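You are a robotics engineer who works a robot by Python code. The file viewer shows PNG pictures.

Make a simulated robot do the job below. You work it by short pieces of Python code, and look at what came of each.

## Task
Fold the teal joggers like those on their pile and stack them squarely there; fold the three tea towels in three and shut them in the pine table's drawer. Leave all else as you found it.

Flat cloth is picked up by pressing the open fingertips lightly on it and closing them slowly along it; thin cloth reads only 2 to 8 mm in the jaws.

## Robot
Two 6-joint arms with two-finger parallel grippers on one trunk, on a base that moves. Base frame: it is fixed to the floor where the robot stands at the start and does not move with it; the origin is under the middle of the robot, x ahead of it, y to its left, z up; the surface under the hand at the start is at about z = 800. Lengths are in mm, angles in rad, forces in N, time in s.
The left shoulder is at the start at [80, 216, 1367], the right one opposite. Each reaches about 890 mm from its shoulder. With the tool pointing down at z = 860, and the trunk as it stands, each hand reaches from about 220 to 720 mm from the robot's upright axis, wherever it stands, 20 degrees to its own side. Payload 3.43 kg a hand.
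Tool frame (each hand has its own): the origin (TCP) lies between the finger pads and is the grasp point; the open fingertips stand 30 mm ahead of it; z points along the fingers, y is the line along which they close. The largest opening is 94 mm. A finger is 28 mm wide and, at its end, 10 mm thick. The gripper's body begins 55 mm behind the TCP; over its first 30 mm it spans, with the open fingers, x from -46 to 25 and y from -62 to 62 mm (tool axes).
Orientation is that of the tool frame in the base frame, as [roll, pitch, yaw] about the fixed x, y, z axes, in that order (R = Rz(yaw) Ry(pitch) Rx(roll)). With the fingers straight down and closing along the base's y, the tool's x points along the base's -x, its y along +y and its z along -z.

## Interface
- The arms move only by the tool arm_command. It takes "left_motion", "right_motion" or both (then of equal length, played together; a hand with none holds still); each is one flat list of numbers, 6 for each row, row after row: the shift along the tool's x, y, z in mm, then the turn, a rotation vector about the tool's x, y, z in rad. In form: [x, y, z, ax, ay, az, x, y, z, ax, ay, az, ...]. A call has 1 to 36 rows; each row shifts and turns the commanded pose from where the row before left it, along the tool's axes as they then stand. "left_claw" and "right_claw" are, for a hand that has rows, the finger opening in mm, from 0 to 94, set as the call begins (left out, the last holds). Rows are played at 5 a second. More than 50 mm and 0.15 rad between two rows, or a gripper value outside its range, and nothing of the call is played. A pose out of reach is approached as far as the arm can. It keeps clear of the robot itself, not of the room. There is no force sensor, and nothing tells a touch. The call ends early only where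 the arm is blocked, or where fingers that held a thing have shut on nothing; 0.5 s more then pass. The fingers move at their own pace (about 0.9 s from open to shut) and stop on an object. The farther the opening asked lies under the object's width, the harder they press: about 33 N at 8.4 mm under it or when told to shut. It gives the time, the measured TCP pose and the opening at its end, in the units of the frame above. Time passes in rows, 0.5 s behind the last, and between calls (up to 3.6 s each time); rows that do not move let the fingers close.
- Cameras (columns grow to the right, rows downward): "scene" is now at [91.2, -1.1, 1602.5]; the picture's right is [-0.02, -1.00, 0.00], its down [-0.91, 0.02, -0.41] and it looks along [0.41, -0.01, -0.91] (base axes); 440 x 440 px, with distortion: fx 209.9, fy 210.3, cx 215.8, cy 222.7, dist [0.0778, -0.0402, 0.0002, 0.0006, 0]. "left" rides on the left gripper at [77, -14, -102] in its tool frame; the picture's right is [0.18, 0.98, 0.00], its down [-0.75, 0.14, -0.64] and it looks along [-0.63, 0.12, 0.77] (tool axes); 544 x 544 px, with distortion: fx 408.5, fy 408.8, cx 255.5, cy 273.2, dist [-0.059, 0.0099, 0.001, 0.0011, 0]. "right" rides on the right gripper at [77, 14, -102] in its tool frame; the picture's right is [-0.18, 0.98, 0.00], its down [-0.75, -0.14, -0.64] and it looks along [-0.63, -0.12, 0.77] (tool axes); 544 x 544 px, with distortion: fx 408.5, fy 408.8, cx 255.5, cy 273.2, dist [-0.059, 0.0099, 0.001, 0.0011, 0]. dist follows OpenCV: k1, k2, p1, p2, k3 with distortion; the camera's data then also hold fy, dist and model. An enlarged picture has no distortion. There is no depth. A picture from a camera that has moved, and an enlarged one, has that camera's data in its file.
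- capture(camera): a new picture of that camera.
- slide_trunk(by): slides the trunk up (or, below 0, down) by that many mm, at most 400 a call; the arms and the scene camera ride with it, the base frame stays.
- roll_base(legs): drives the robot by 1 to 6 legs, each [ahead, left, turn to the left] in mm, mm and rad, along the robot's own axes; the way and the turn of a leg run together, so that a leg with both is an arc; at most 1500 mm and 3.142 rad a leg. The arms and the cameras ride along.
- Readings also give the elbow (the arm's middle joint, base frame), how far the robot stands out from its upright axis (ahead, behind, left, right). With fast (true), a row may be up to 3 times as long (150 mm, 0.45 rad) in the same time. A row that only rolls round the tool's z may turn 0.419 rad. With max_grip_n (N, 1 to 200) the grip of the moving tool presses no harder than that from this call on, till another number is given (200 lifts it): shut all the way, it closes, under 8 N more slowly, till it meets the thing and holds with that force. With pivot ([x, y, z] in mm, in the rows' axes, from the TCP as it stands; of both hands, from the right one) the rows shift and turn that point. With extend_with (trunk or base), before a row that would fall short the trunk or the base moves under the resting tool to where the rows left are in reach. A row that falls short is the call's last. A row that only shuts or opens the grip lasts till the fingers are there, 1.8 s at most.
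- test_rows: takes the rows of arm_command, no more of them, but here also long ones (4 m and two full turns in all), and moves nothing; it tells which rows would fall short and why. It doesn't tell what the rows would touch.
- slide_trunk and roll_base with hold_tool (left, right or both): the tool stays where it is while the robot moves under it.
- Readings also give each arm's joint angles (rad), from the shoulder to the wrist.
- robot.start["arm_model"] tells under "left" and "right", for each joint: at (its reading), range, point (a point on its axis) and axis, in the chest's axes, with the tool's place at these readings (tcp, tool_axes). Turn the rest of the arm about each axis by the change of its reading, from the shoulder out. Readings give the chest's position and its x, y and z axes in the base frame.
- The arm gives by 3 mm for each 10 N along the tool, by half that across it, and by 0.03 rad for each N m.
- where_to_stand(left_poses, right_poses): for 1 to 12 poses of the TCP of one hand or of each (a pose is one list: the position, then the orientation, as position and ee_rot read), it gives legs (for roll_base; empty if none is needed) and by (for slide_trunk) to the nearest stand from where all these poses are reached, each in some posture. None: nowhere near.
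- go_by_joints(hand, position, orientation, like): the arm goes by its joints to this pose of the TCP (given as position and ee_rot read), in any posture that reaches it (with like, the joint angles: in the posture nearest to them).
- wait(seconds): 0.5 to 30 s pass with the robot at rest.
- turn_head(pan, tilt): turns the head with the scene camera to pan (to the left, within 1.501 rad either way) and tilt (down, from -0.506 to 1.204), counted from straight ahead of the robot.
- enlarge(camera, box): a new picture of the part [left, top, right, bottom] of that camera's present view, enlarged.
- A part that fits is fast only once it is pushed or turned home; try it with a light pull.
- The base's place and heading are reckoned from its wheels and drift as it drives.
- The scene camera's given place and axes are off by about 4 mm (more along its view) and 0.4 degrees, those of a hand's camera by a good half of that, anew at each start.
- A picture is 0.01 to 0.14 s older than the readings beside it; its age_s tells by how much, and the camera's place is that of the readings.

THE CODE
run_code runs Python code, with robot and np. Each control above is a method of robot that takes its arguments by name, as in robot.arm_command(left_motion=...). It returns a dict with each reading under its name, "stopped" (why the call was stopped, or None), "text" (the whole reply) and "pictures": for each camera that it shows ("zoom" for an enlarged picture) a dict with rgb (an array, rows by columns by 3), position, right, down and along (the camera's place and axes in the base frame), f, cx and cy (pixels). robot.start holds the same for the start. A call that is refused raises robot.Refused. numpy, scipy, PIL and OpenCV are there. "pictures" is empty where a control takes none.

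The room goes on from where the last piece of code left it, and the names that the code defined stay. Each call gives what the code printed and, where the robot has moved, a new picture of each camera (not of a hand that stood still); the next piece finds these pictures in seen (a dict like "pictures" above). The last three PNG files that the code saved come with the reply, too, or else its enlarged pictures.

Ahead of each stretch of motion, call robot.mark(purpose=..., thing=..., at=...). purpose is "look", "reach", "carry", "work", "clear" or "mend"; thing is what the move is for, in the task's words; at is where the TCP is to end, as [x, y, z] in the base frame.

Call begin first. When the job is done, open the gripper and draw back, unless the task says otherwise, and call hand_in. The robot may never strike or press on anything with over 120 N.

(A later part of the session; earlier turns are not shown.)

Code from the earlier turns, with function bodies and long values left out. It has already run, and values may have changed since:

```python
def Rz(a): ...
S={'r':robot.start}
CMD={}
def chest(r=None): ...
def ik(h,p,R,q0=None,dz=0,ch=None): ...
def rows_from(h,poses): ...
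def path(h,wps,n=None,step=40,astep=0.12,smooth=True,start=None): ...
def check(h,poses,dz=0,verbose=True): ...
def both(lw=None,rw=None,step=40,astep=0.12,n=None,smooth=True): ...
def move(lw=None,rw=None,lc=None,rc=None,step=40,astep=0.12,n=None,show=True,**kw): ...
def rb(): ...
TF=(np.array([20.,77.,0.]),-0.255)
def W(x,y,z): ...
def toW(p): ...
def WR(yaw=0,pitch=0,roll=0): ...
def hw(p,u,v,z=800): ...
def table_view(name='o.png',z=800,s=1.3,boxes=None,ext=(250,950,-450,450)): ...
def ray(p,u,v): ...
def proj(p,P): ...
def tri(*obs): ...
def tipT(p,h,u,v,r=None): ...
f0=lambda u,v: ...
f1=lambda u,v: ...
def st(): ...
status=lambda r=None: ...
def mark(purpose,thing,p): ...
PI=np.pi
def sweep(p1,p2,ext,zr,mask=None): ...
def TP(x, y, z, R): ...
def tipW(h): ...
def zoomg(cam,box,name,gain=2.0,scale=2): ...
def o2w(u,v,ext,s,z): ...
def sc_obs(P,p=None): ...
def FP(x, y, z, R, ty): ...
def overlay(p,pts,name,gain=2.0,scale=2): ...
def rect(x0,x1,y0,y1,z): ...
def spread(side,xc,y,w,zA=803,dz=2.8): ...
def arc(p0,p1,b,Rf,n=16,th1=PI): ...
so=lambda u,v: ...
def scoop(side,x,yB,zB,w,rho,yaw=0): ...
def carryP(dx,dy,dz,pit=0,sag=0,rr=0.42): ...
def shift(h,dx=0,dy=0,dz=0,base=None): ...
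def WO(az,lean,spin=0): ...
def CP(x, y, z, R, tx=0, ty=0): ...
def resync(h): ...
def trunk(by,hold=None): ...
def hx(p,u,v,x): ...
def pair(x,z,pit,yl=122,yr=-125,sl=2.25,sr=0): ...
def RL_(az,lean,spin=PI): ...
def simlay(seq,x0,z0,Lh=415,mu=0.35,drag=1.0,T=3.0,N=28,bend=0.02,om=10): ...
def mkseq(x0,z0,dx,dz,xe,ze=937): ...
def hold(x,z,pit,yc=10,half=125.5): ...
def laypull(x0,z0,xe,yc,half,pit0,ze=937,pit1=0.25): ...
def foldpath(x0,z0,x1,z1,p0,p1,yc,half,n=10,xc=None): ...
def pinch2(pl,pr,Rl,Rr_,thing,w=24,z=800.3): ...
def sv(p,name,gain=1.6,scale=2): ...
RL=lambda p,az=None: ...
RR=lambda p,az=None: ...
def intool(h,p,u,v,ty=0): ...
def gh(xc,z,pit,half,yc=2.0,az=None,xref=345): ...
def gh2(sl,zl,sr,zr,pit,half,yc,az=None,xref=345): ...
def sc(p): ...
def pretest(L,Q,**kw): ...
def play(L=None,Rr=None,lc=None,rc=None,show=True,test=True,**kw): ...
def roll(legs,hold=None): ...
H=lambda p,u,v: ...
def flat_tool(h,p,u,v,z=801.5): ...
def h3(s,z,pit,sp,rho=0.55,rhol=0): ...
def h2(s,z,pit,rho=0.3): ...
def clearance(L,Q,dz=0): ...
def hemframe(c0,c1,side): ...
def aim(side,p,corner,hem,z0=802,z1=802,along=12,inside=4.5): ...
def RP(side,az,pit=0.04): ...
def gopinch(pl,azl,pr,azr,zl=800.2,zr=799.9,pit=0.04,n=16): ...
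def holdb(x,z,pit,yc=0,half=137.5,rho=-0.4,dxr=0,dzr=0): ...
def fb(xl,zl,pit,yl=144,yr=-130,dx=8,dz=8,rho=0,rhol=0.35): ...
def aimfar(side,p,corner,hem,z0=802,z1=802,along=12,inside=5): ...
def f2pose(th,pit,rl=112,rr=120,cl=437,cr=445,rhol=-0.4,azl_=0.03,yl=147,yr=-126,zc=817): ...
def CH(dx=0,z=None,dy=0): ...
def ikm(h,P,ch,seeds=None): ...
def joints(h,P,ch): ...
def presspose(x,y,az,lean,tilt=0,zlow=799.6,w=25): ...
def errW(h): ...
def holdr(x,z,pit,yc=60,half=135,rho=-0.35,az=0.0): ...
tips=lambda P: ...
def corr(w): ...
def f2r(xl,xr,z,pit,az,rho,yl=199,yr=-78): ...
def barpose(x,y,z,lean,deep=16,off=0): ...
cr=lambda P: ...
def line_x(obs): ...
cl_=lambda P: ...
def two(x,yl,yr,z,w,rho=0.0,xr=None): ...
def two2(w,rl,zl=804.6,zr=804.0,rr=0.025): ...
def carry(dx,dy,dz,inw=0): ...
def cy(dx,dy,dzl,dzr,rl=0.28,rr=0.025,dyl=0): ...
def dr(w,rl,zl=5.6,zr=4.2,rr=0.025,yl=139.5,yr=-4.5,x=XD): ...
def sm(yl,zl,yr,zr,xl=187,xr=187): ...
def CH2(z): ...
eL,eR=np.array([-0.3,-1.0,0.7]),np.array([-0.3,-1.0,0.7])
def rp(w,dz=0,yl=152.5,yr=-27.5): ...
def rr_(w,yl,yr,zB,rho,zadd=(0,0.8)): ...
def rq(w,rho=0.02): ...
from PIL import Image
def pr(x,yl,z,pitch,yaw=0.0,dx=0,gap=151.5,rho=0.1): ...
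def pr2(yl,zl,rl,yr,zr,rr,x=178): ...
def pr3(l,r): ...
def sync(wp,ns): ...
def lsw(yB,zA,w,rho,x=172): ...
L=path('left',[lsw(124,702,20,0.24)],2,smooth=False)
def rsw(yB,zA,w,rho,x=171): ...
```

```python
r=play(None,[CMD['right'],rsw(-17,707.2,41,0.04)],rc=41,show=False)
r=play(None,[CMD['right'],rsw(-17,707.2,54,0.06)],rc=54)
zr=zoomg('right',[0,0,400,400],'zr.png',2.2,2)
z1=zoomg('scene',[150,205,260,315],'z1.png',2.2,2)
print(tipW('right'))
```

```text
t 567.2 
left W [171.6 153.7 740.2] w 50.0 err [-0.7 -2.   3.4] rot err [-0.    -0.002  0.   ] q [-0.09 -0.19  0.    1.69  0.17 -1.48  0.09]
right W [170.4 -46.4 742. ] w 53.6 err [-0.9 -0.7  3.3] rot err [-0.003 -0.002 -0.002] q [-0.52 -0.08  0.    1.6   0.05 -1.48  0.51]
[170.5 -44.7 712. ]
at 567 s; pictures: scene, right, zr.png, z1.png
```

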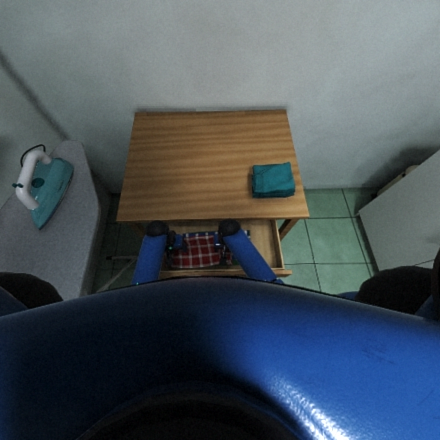

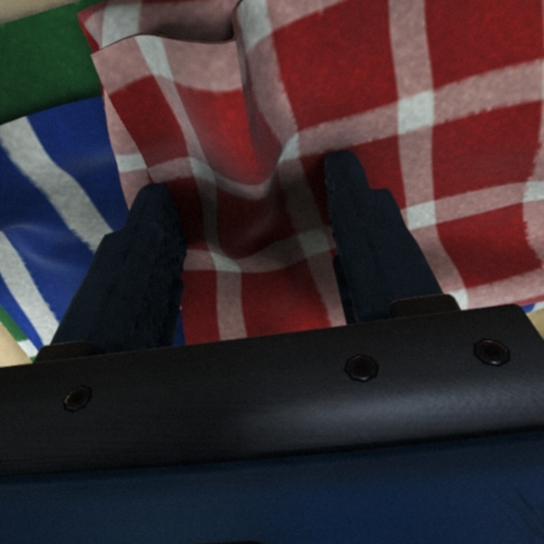

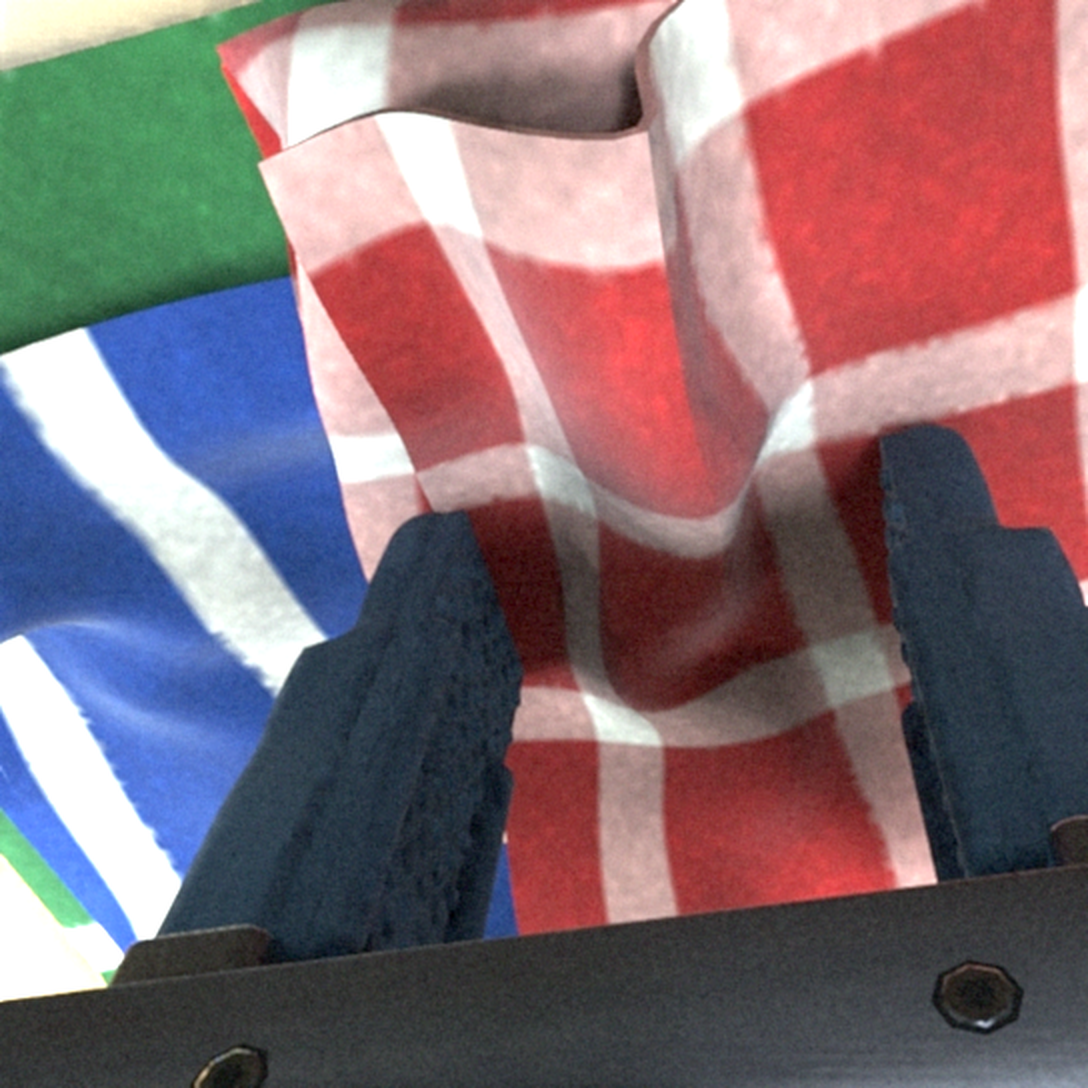

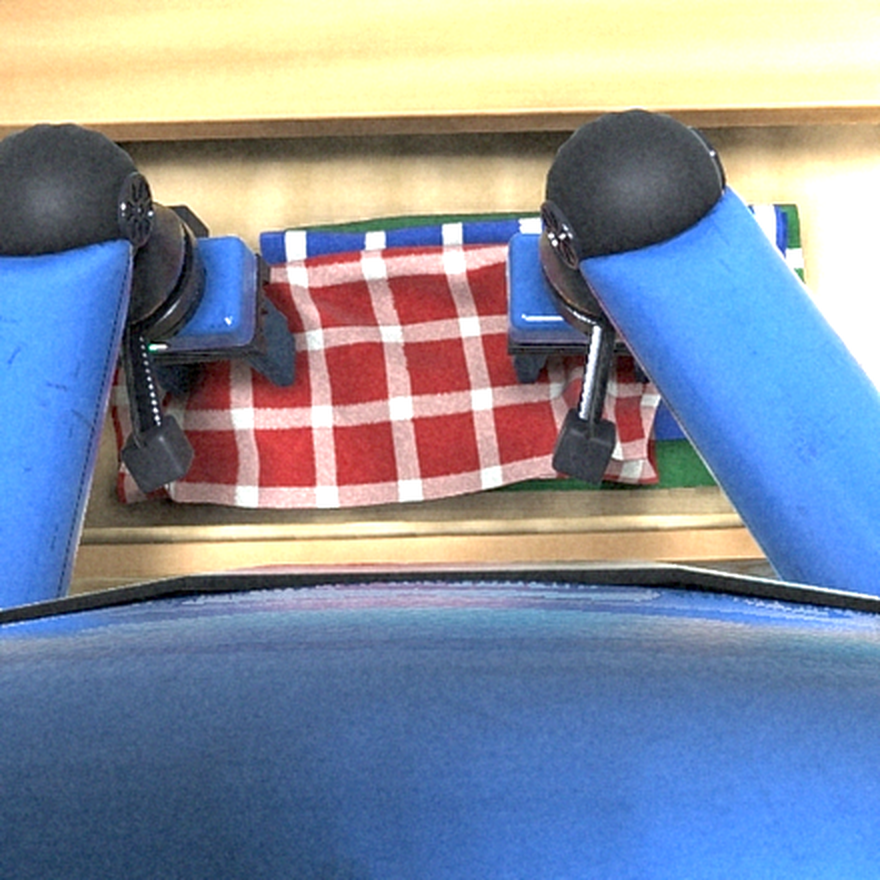

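```python
mark('work','red tea towel',lsw(144,702.3,50,0.19)[0])
Q=[rsw(-18,706.6,54,0.14),rsw(-18.5,706.6,54,0.2)]
L=[CMD['left'],CMD['left']]+path('left',[lsw(145,702.3,50,0.19)],3,smooth=False)
r=play(L,Q)
zr=zoomg('right',[0,0,400,400],'zr.png',2.2,2)
zl=zoomg('left',[100,0,544,444],'zl.png',2.2,2)
z1=zoomg('scene',[150,205,260,315],'z1.png',2.2,2)
print(tipW('left'),tipW('right'))
```

```text
t 568.6 
left W [171.7 175.1 740. ] w 50.0 err [-0.6 -2.1  2.3] rot err [ 0.005 -0.003  0.   ] q [-0.   -0.2   0.    1.69  0.18 -1.49 -0.  ]
right W [170.8 -51.7 746. ] w 53.6 err [-0.5 -0.8  3.3] rot err [-0.002  0.004  0.   ] q [-0.42 -0.12  0.    1.64  0.18 -1.44  0.39]
[171.8 169.6 710.5] [170.7 -45.8 716.6]
at 569 s; pictures: scene, right, left, zr.png, zl.png, z1.png
```

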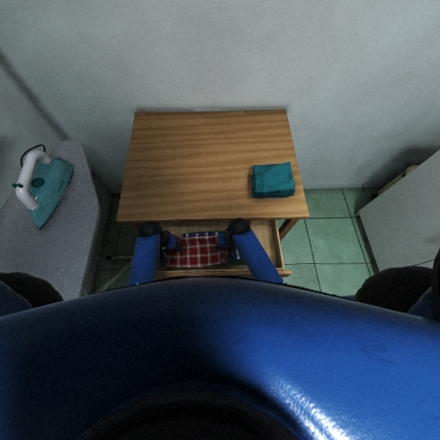

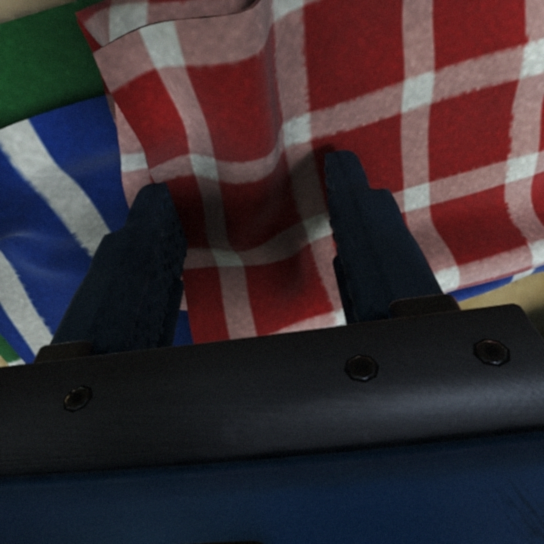

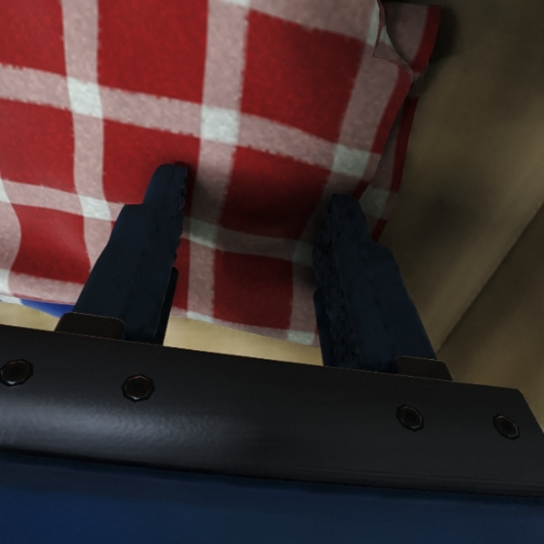

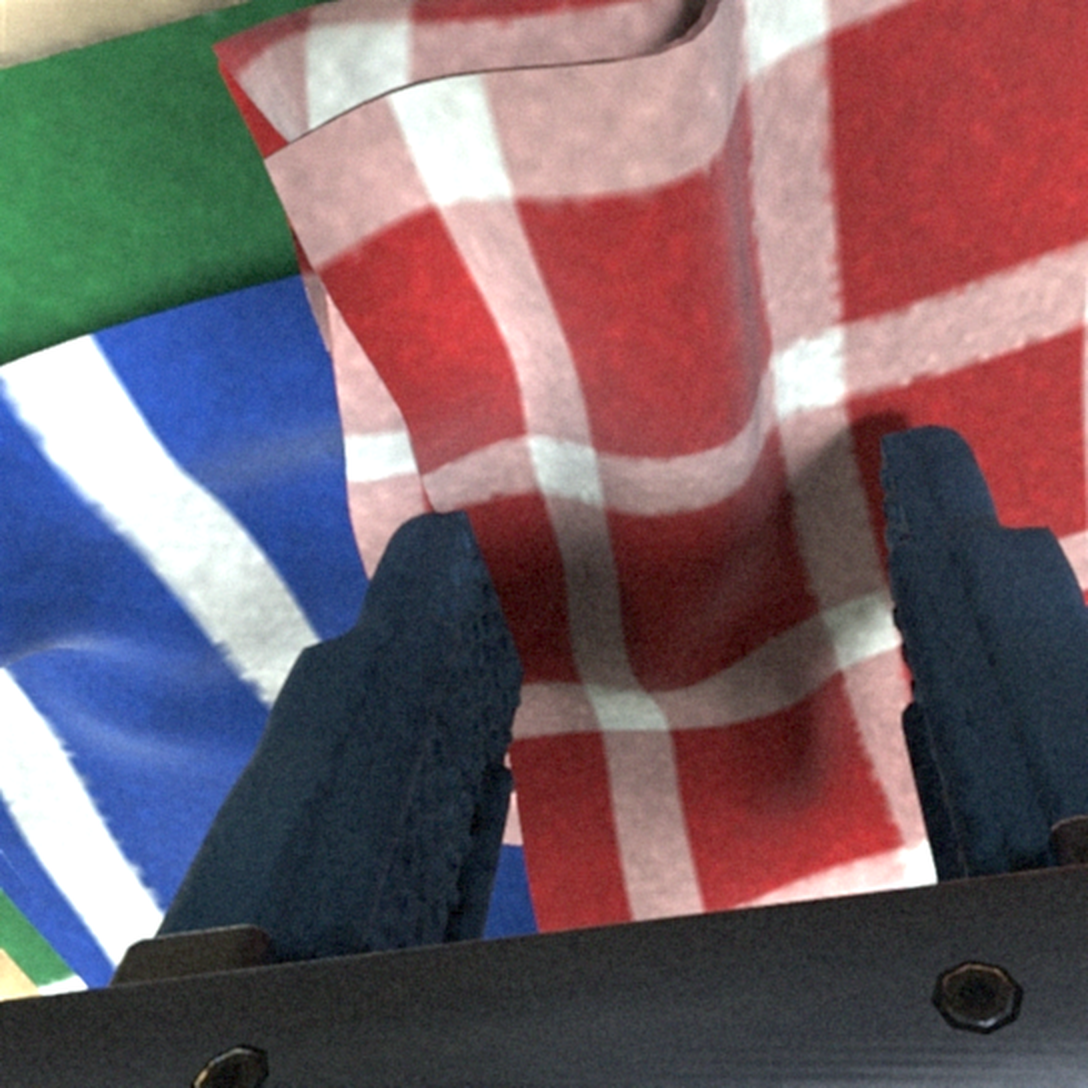

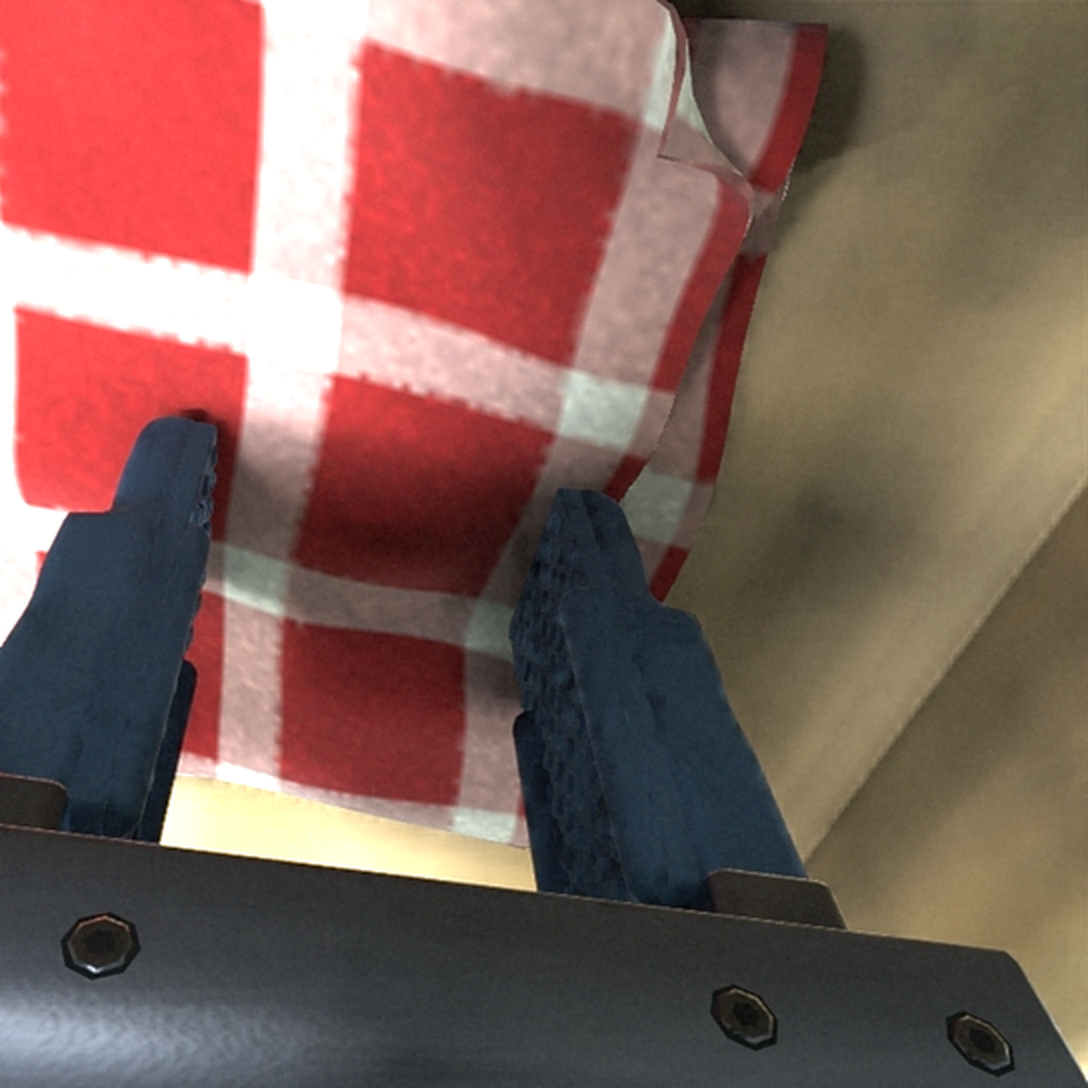

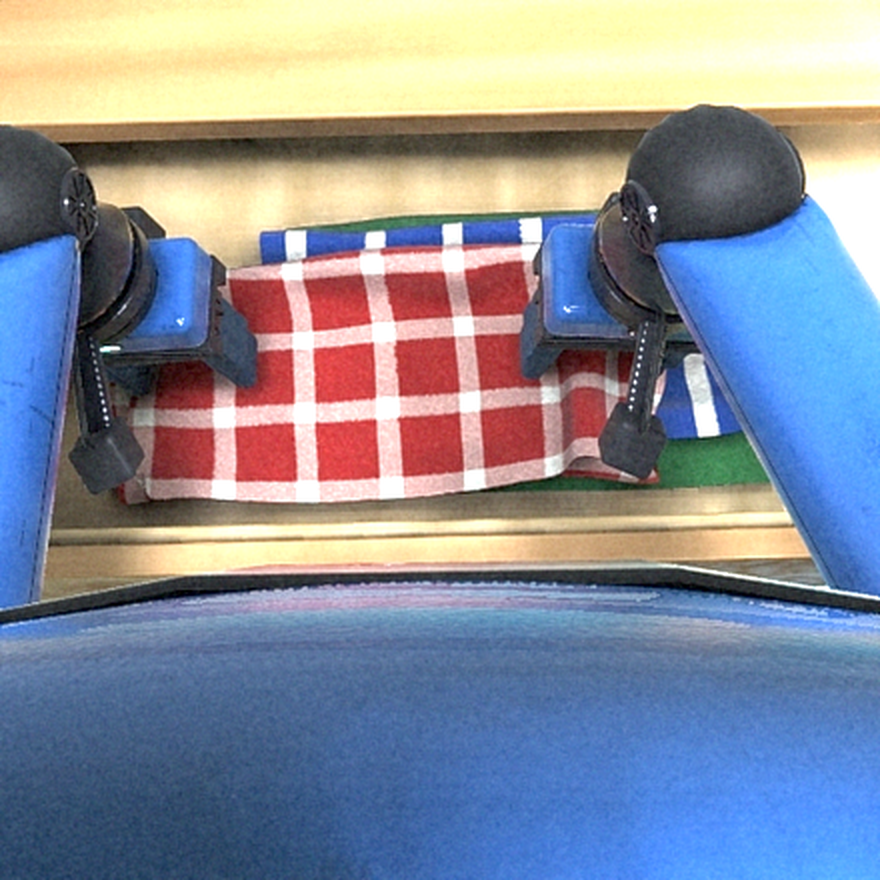

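```python
L=path('left',[lsw(153,702,50,0.19)],2,smooth=False)
r=play(L,None,show=False)
wp=[(shift('left',0,0,22),shift('right',0,0,22)),corr((TP(200,200,835,WR(0,0.08,-0.08)),TP(165,-75,835,WR(0,0.12,0.08))))]
L,Q=sync(wp,[2,4])
mark('clear','red tea towel',L[-1][0])
r=play(L,Q)
z1=zoomg('scene',[150,200,280,330],'z1.png',2.0,2)
for c in ('left','right'):
    p=robot.capture(camera=c)['pictures'][c]; globals()['P_'+c]=p
    Image.fromarray((255*np.clip(p['rgb']/255.*2.0,0,1)**0.8).astype(np.uint8)).resize((1088,1088),Image.LANCZOS).save(c+'.png')
```

```text
t 571.1 
left W [197.4 201.7 866.3] w 50.2 err [-0.5 -1.7  2.2] rot err [ 0.003 -0.001  0.002] q [ 0.01 -0.17  0.    2.07  0.08 -1.82  0.03]
right W [160.8 -77.8 866.6] w 53.8 err [-0.9 -1.4  2.6] rot err [-0.001  0.005  0.003] q [-0.46 -0.2   0.    2.1   0.02 -1.76  0.46]
at 571 s; pictures: scene, right, left, z1.png, left.png, right.png
```

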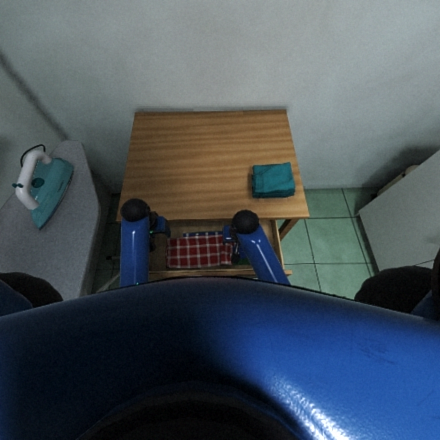

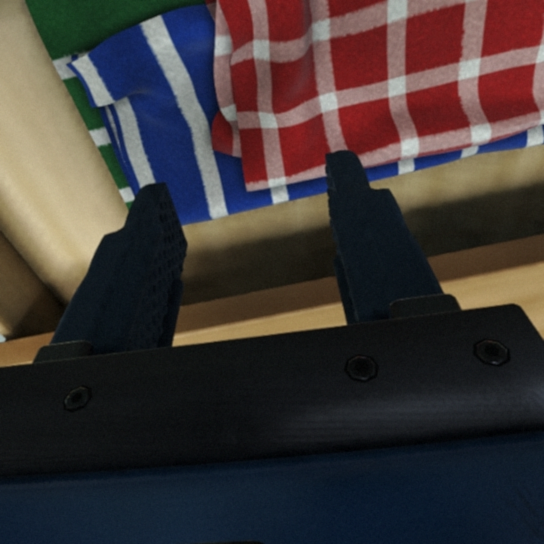

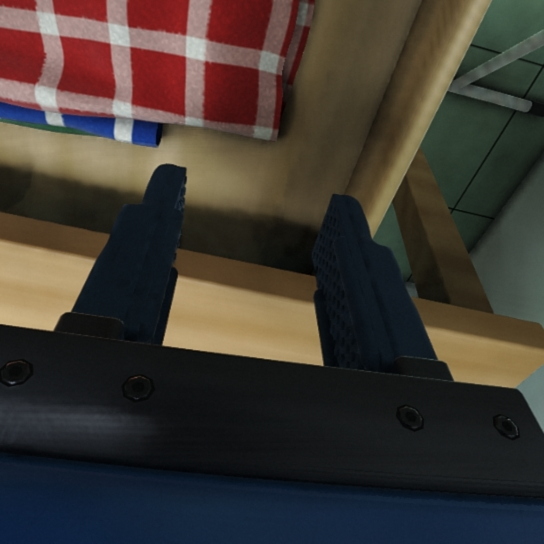

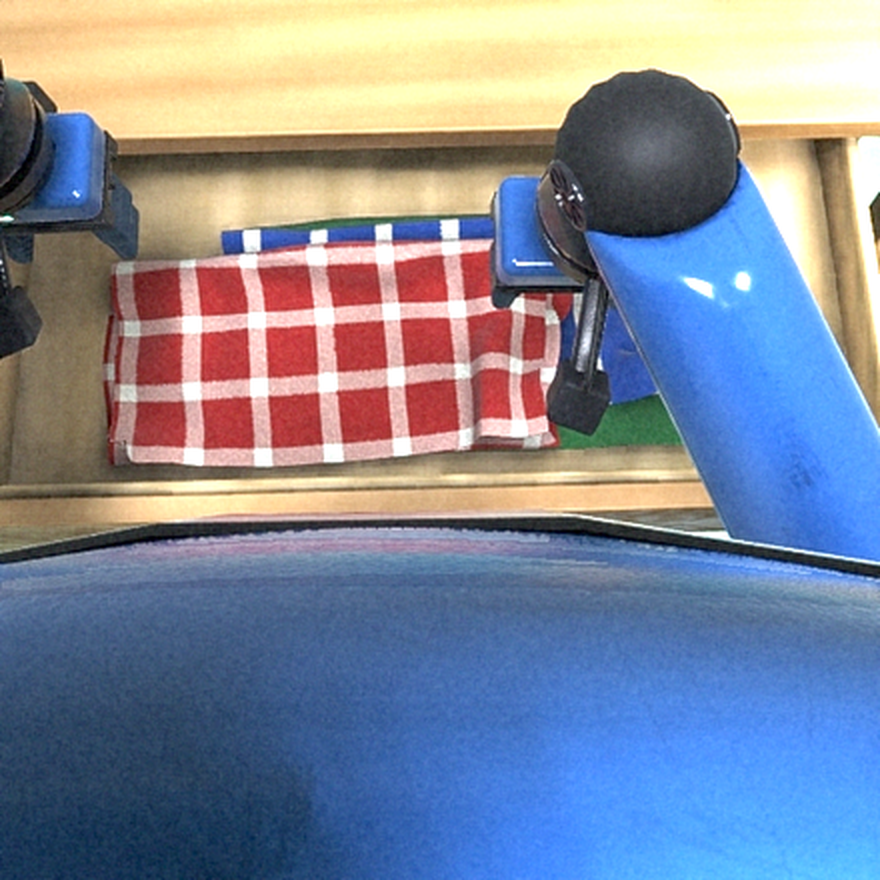

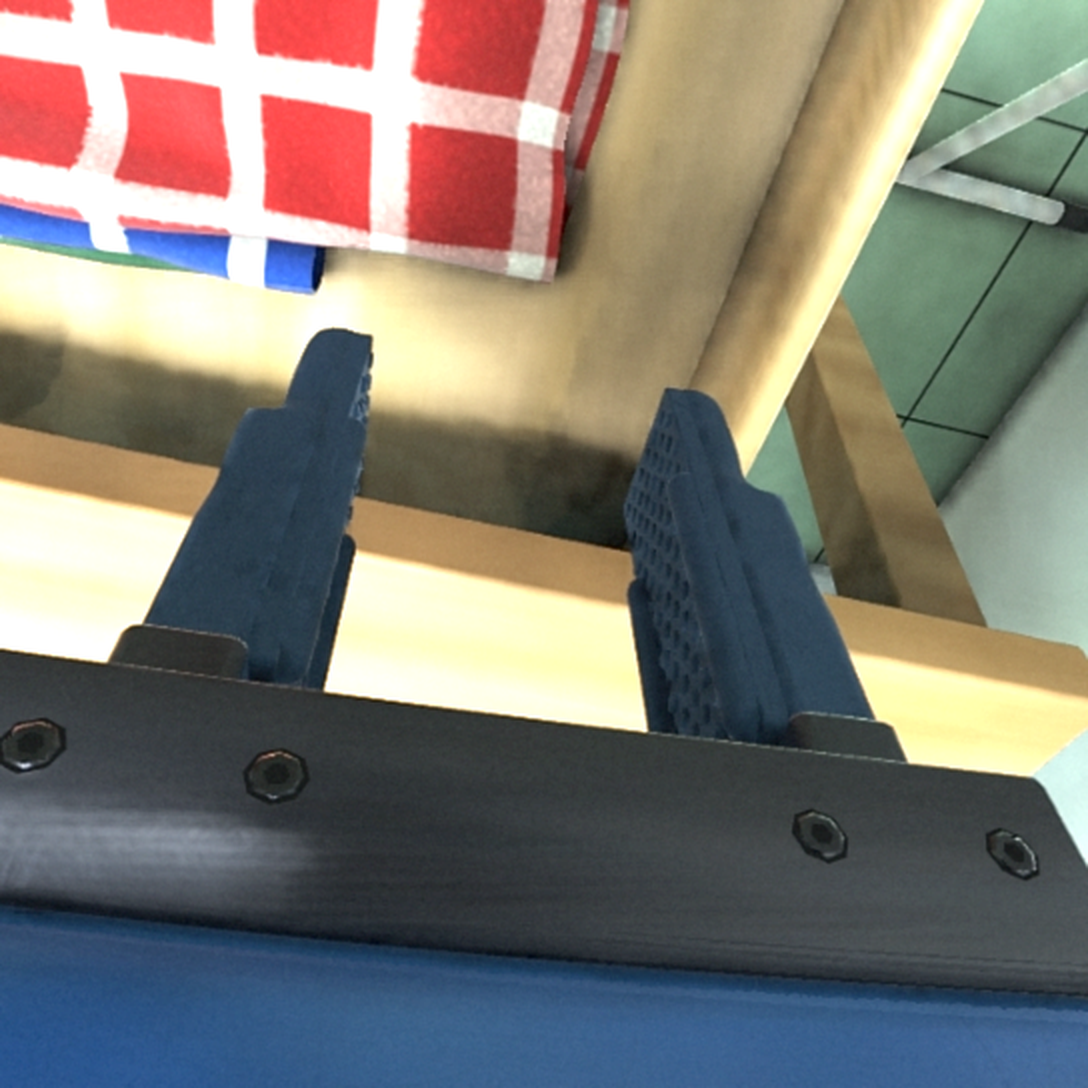

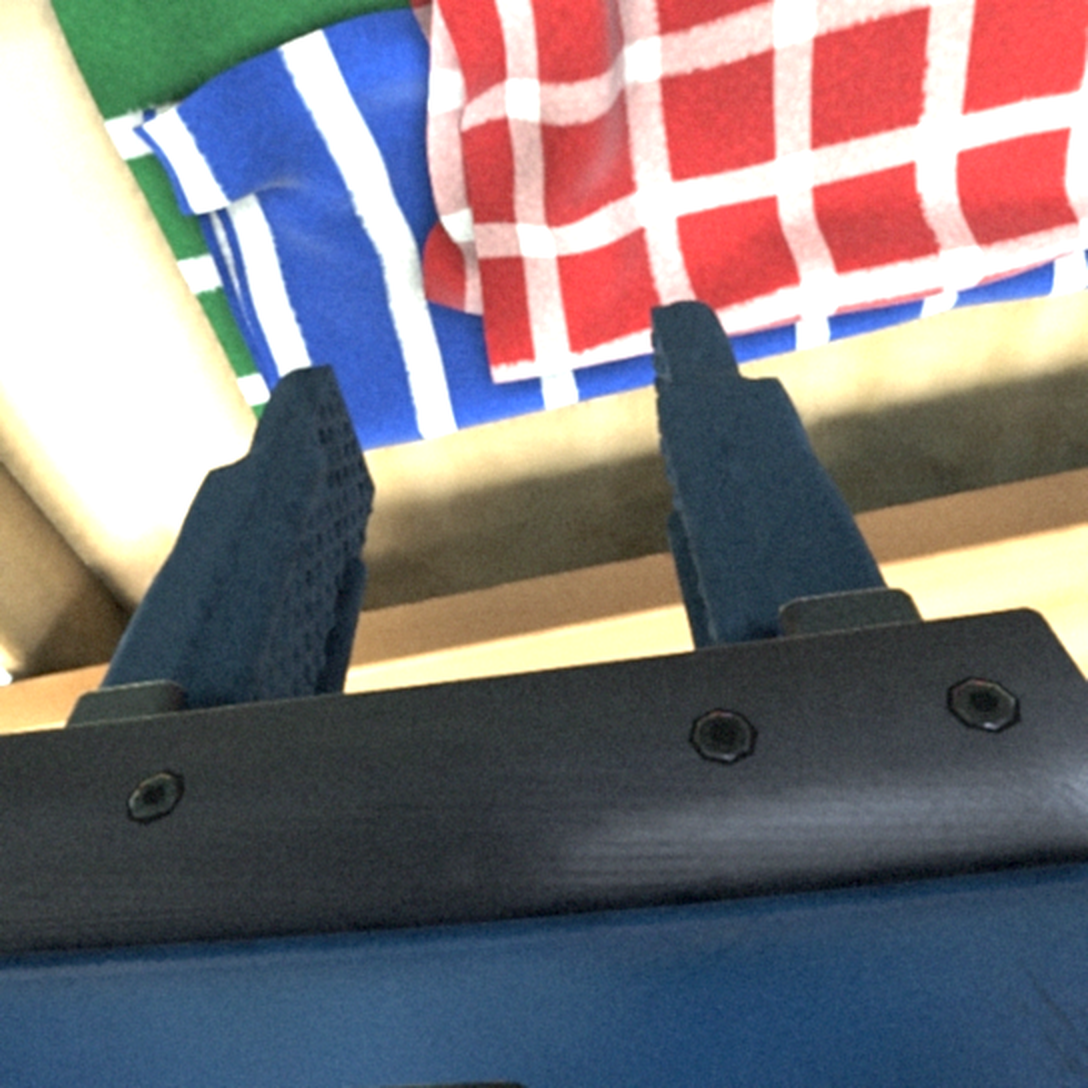

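```python
z2=zoomg('scene',[160,225,245,280],'z2.png',2.0,2); print(z2['rgb'].shape)
for n,(u,v) in dict(FL=(110,262),NL=(112,464),NR=(557,447),farmid=(385,240),nearmid=(332,460)).items(): print(n,hw(z1,u/2,v/2,720))
print('FL',tri((z1,111/2,263/2),(P_left,553/2,280/2)))
print('S7 x c2',tri((z1,519/2,363/2),(P_right,521/2,98/2)))
print('S6 x c2',tri((z1,464/2,371/2),(P_right,641/2,58/2)))
print('S6 x c3',tri((z1,457/2,311/2),(P_right,655/2,201/2)))
print('S5 x c3',tri((z1,391/2,313/2),(P_right,795/2,172/2)))
print('S5 x c4',tri((z1,385/2,251/2),(P_right,811/2,300/2)))
print('S4 x c3',tri((z1,324/2,317/2),(P_right,935/2,135/2)))
print('S2 x c3',tri((z1,192/2,324/2),(P_left,392/2,103/2)))
print('S3 x c3',tri((z1,256/2,320/2),(P_left,238/2,75/2)))
print('FR',hw(P_right,494/2,382/2,735))
```

```text
(440, 440, 3)
FL [226.5 211.2 720. ]
NL [ 94.1 200.6 720. ]
NR [ 97.9 -74.1 720. ]
farmid [237.4  31.4 720. ]
nearmid [ 93.3  65.1 720. ]
FL (array([220.2, 206.9, 734.1]), [0.4, 0.4])
S7 x c2 (array([165.1, -55.7, 667. ]), [1.9, 1.9])
S6 x c2 (array([154.7, -18.5, 688. ]), [1.7, 1.7])
S6 x c3 (array([199.9, -15.7, 684. ]), [0.9, 0.9])
S5 x c3 (array([194.9,  28.6, 696.2]), [0.1, 0.1])
S5 x c4 (array([233.2,  31.1, 713.1]), [1.1, 1.1])
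S4 x c3 (array([191. ,  72.7, 700.5]), [0.8, 0.8])
S2 x c3 (array([181.4, 154. , 729. ]), [1.3, 1.3])
S3 x c3 (array([182.1, 113.2, 731.4]), [1.2, 1.2])
FR [225.9 -82.7 735. ]
at 571 s; pictures: z2.png
```

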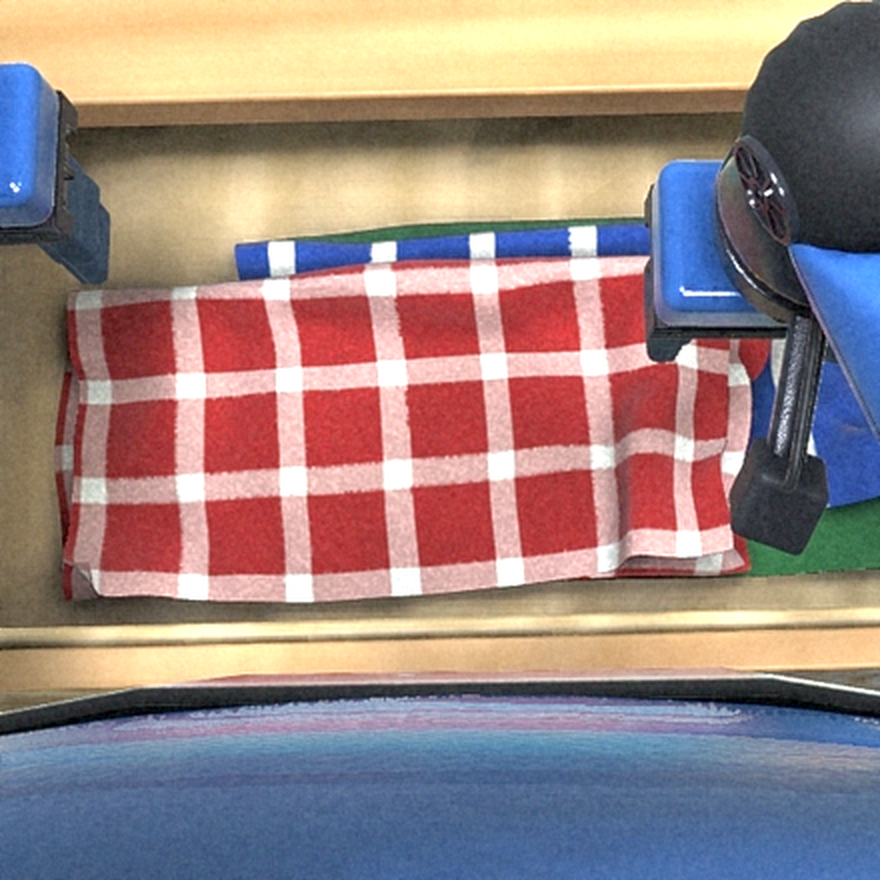

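```python
z3=zoomg('scene',[130,190,300,360],'z3.png',2.2,2)
print('plate top corners',hw(z3,35/2,440/2,780),hw(z3,832/2,440/2,780))
R=WO(0,0.08,-PI/2); print((R.T@Rz(TF[1])).round(2))
print({k:v for k,v in S['r'].items() if 'stands' in k or 'out' in k or 'robot' in k})
print([l for l in S['r']['text'].split('\n') if 'stand' in l])
sg=np.sign((R[:,1]@Rz(TF[1]))[0]); print('tool y along W x sign',sg)
def push(x,lean,gap=0,y=-22,z=738): return cr(barpose(x,y,z,lean,deep=15,off=sg*(16.5+gap)))
wp=[cr(TP(90,-60,830,WO(0,0.1,-PI/4))),cr(TP(10,-28,805,WO(0,0.06,-PI/2+0.1))),shift('right',0,0,35,push(17,0.06,7)),push(17,0.06,7)]
Q=path('right',wp,step=35,astep=0.14)
print(len(Q),pretest(None,Q))
for P in Q[-6:]:
    q,e,pts=joints('right',P,chest()); print(q.round(2),round(e,1),pts[3:])
```

```text
plate top corners [ 61.7 298.2 780. ] [  47.1 -290.4  780. ]
[[-0.    1.   -0.  ]
 [ 1.    0.    0.08]
 [ 0.08 -0.   -1.  ]]
{"left joints allow a turn about the tool's z of": [2.967, -2.967], "right joints allow a turn about the tool's z of": [2.443, -3.316], 'robot x, y, heading': [-160.6, 125.8, -0.267], 'stands out': [430.0, 360.0, 360.0, 360.0]}
['stands out: [430.0, 360.0, 360.0, 360.0]']
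tool y along W x sign 1.0
16 right hand would fall short: row 14, 15 (row 14: the arm would meet the robot's body; short by 20.0 mm and 0.035 rad; no clear posture reaches the last pose from here; it does with the base 0.0 mm ahead and 100.0 to the left; it does with the tool turned by [0.07, 0.262, 0.0] rad about the base axes; with extend_with the robot looks for a place from which the rows are in reach)
[-0.97 -0.38  0.    2.16 -0.06 -1.74  2.26] 0.0 [array([-167., -296., 1015.]), array([-107., -208., 1000.]), array([  14.,  -34., 1045.]), array([ 18., -34., 975.])]
[-1.03 -0.39  0.    2.15 -0.05 -1.73  2.44] 0.0 [array([-164., -302., 1016.]), array([-108., -210.,  999.]), array([ 1.000e+00, -2.900e+01,  1.041e+03]), array([  6., -29., 971.])]
[-1.08 -0.39  0.    2.1  -0.05 -1.68  2.57] 0.0 [array([-161., -306., 1017.]), array([-110., -213.,  995.]), array([  -8.,  -25., 1025.]), array([ -4., -25., 955.])]
[-1.12 -0.39  0.    2.03 -0.05 -1.61  2.66] 0.0 [array([-158., -309., 1017.]), array([-111., -215.,  987.]), array([ -16.,  -22., 1001.]), array([-12., -22., 931.])]
[-1.14 -0.39  0.    1.96 -0.05 -1.54  2.7 ] 0.0 [array([-155., -308., 1017.]), array([-112., -216.,  979.]), array([-19., -21., 978.]), array([-15., -21., 908.])]
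[-1.14 -0.38  0.    1.88 -0.05 -1.47  2.7 ] 0.0 [array([-154., -305., 1016.]), array([-111., -216.,  971.]), array([-19., -21., 955.]), array([-15., -21., 886.])]
at 571 s; pictures: scene, z3.png
```

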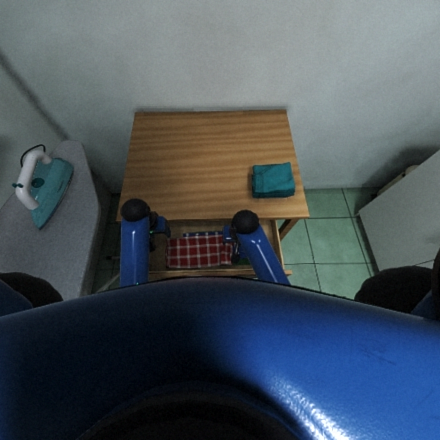

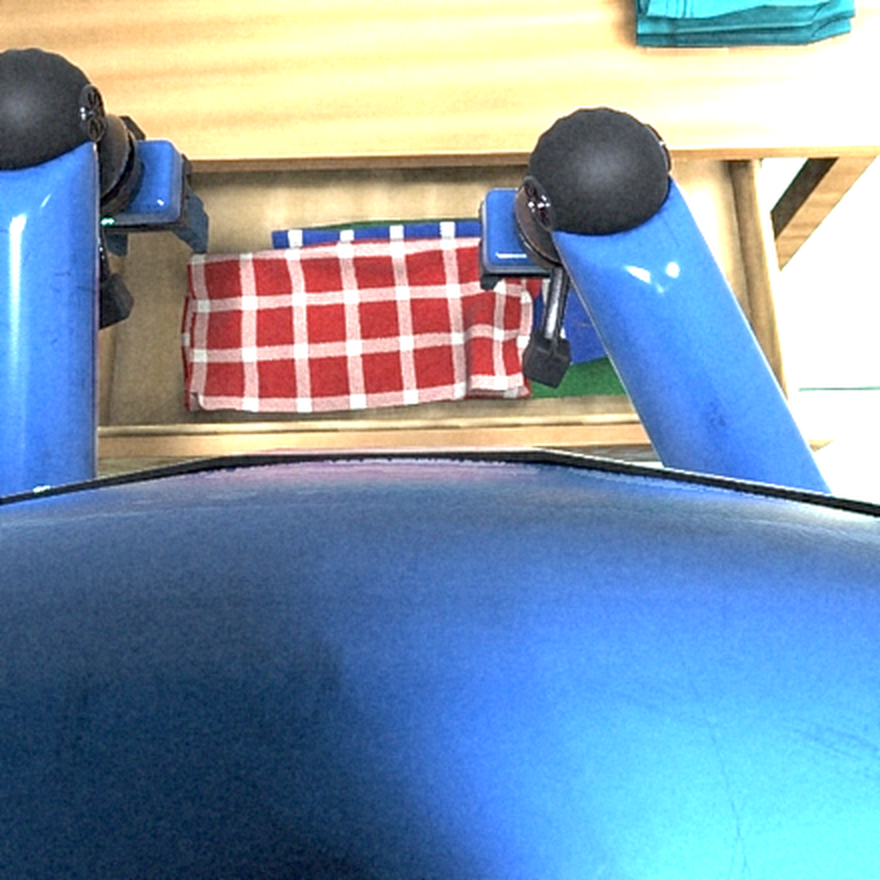

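```python
def plate(xf,lean,y=-92,z=742):
    R=WR(0,lean,0)   # forward corner of the closed fingertips at (xf,y,z)
    return cr((W(xf,y,z)-30*R[:,2]+14*R[:,0],R))
wp=[cr(TP(80,-88,822,WR(0,0.13,0.03))),plate(40,0.13,z=802),plate(38,0.10,z=770),plate(41,0.10)]
Q=path('right',wp,step=35,astep=0.14)
print(len(Q),pretest(None,Q))
Q2=path('right',[plate(60,0.12),plate(170,0.32),plate(270,0.5)],step=25,start=Q[-1])
print(len(Q2),pretest(None,Q+Q2))
for P in (Q[-3],Q[-1],Q2[-1]):
    q,e,pts=joints('right',P,chest()); print(q.round(2),round(e,1),pts[3:], toW(P[0]+30*P[1][:,2]).round())
```

```text
8 every row is in reach
11 every row is in reach
[-0.85 -0.54  0.    2.17 -0.09 -1.55  0.84] 0.0 [array([-213., -330., 1036.]), array([-144., -253., 1005.]), array([  -2.,  -91., 1018.]), array([  6., -91., 948.])] [ 25. -91. 784.]
[-0.83 -0.51  0.    2.02 -0.07 -1.44  0.83] 0.0 [array([-210., -321., 1032.]), array([-143., -249.,  988.]), array([  4., -91., 974.]), array([ 11., -91., 904.])] [ 27. -91. 740.]
[-0.46 -0.18  0.    1.67 -0.24 -1.05  0.52] 0.0 [array([-137., -227., 1003.]), array([ -49., -185.,  958.]), array([145., -91., 941.]), array([179., -91., 879.])] [258. -91. 735.]
at 571 s; pictures: scene
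```

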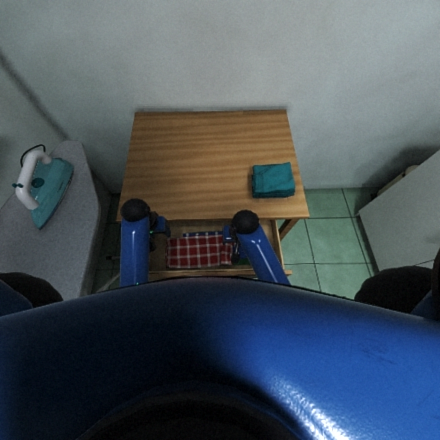

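```python
print('table edge',hw(z3,100/2,160/2,800),hw(z3,720/2,149/2,800),'plate outer',hw(z3,35/2,460/2,780),hw(z3,832/2,444/2,780))
Q=path('right',[cr(TP(80,-88,826,WR(0,0.14,0.03))),plate(44,0.14,z=812)],step=35,astep=0.14)
mark('reach','drawer',plate(41,0.10)[0])
r=play(None,Q,rc=3)
P_right=robot.capture(camera='right')['pictures']['right']
Image.fromarray((255*np.clip(P_right['rgb']/255.*2.0,0,1)**0.8).astype(np.uint8)).resize((1088,1088),Image.LANCZOS).save('right.png')
z3=zoomg('scene',[130,190,300,360],'z3.png',2.0,2)
print(tipW('right'))
```

```text
table edge [279.6 267.  800. ] [ 277.1 -232.1  800. ] plate outer [ 47.1 296.3 780. ] [  44.2 -289.9  780. ]
t 572.7 
left W [197.4 201.7 866.1] w 50.2 err [-0.5 -1.7  2. ] rot err [ 0.002 -0.001  0.002] q [ 0.01 -0.17  0.    2.07  0.08 -1.82  0.03]
right W [ 26.1 -91.6 841. ] w 5.8 err [-0.1 -0.6  1.9] rot err [-0.001 -0.001  0.002] q [-0.86 -0.55  0.    2.26 -0.11 -1.62  0.84]
[ 30.4 -91.6 811.3]
at 573 s; pictures: scene, right, right.png, z3.png
```

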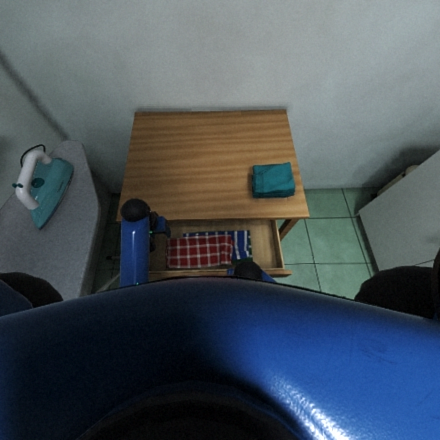

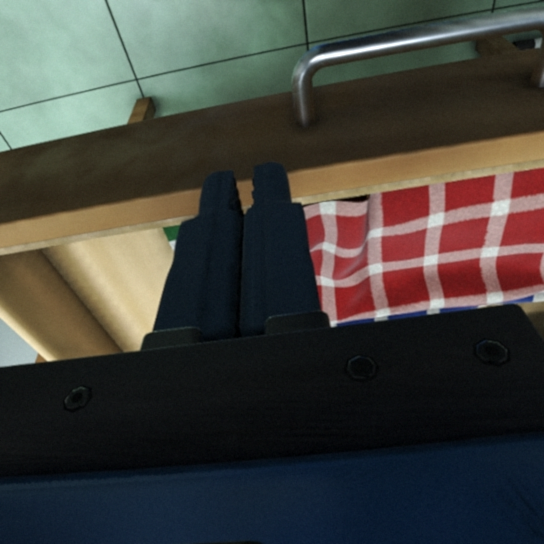

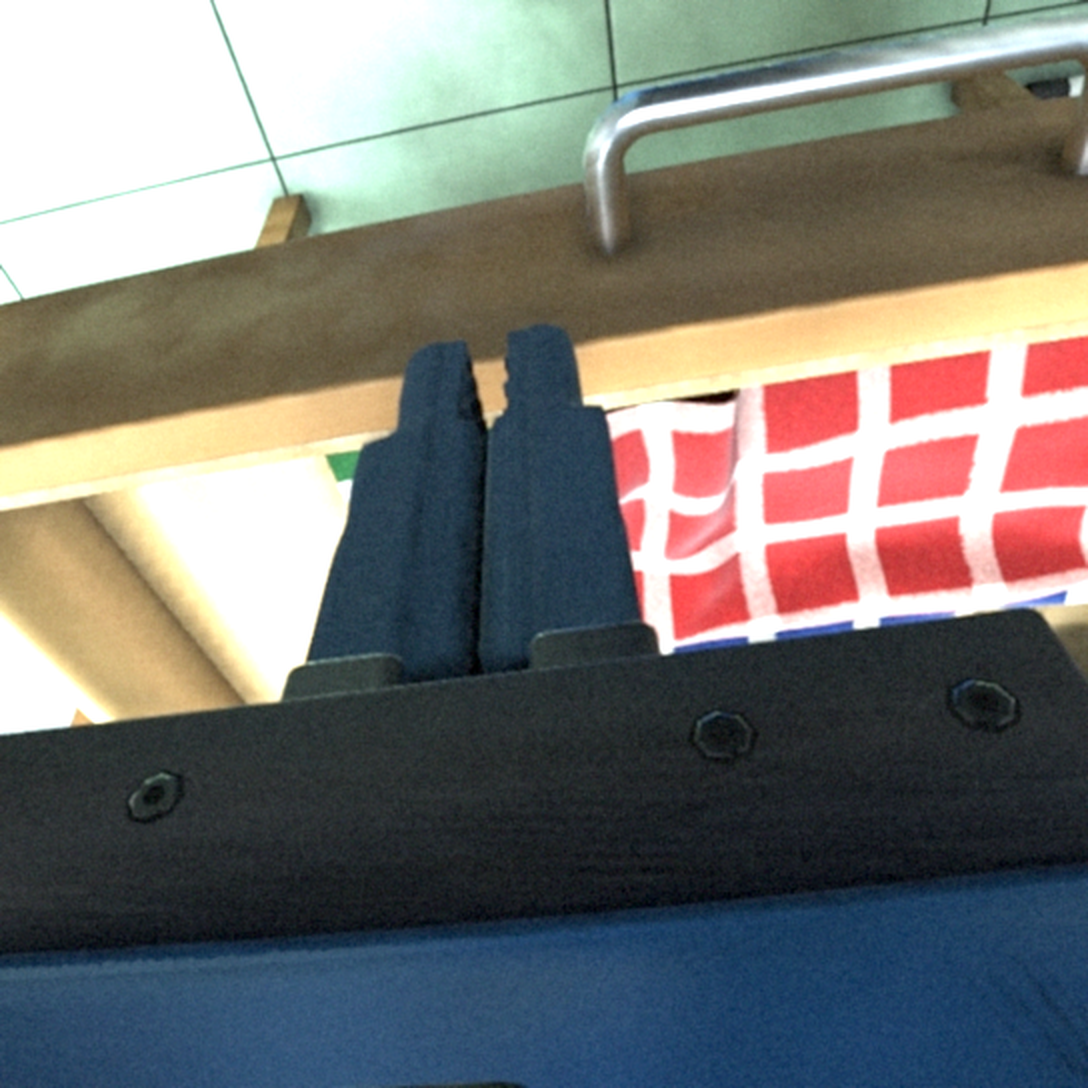

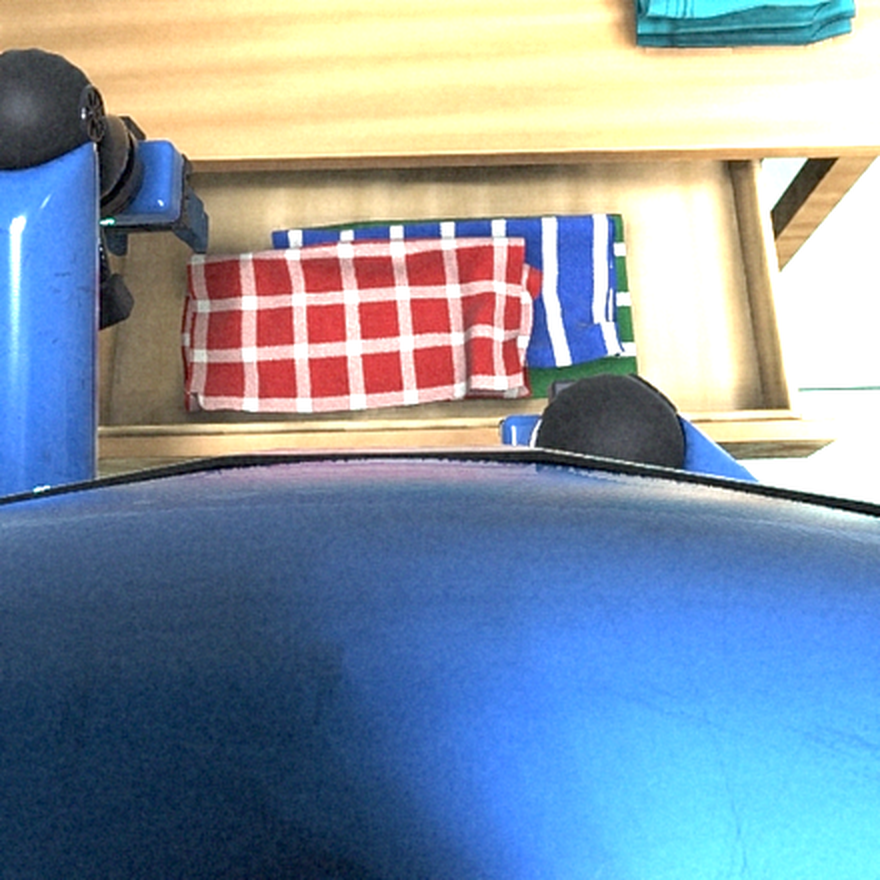

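```python
for u,v in ((0,447),(380,380),(600,343),(1080,260)): print('plate top outer',hw(P_right,u/2,v/2,780))
print('post foot',hx(P_right,610/2,250/2,47), 'bar end',hw(P_right,590/2,150/2,738),hw(P_right,850/2,70/2,738))
z2=zoomg('scene',[195,225,260,290],'z2.png',2.0,2)
zr=zoomg('right',[290,170,470,350],'zr.png',1.6,2)
```

```text
plate top outer [  39.3 -219.6  780. ]
plate top outer [  39.7 -123.   780. ]
plate top outer [ 39.7 -73.2 780. ]
plate top outer [ 37.7  27.6 780. ]
post foot [ 47.  -66.  727.6] bar end [ 15.3 -68.8 738. ] [  7.9 -10.2 738. ]
at 573 s; pictures: z2.png, zr.png
```

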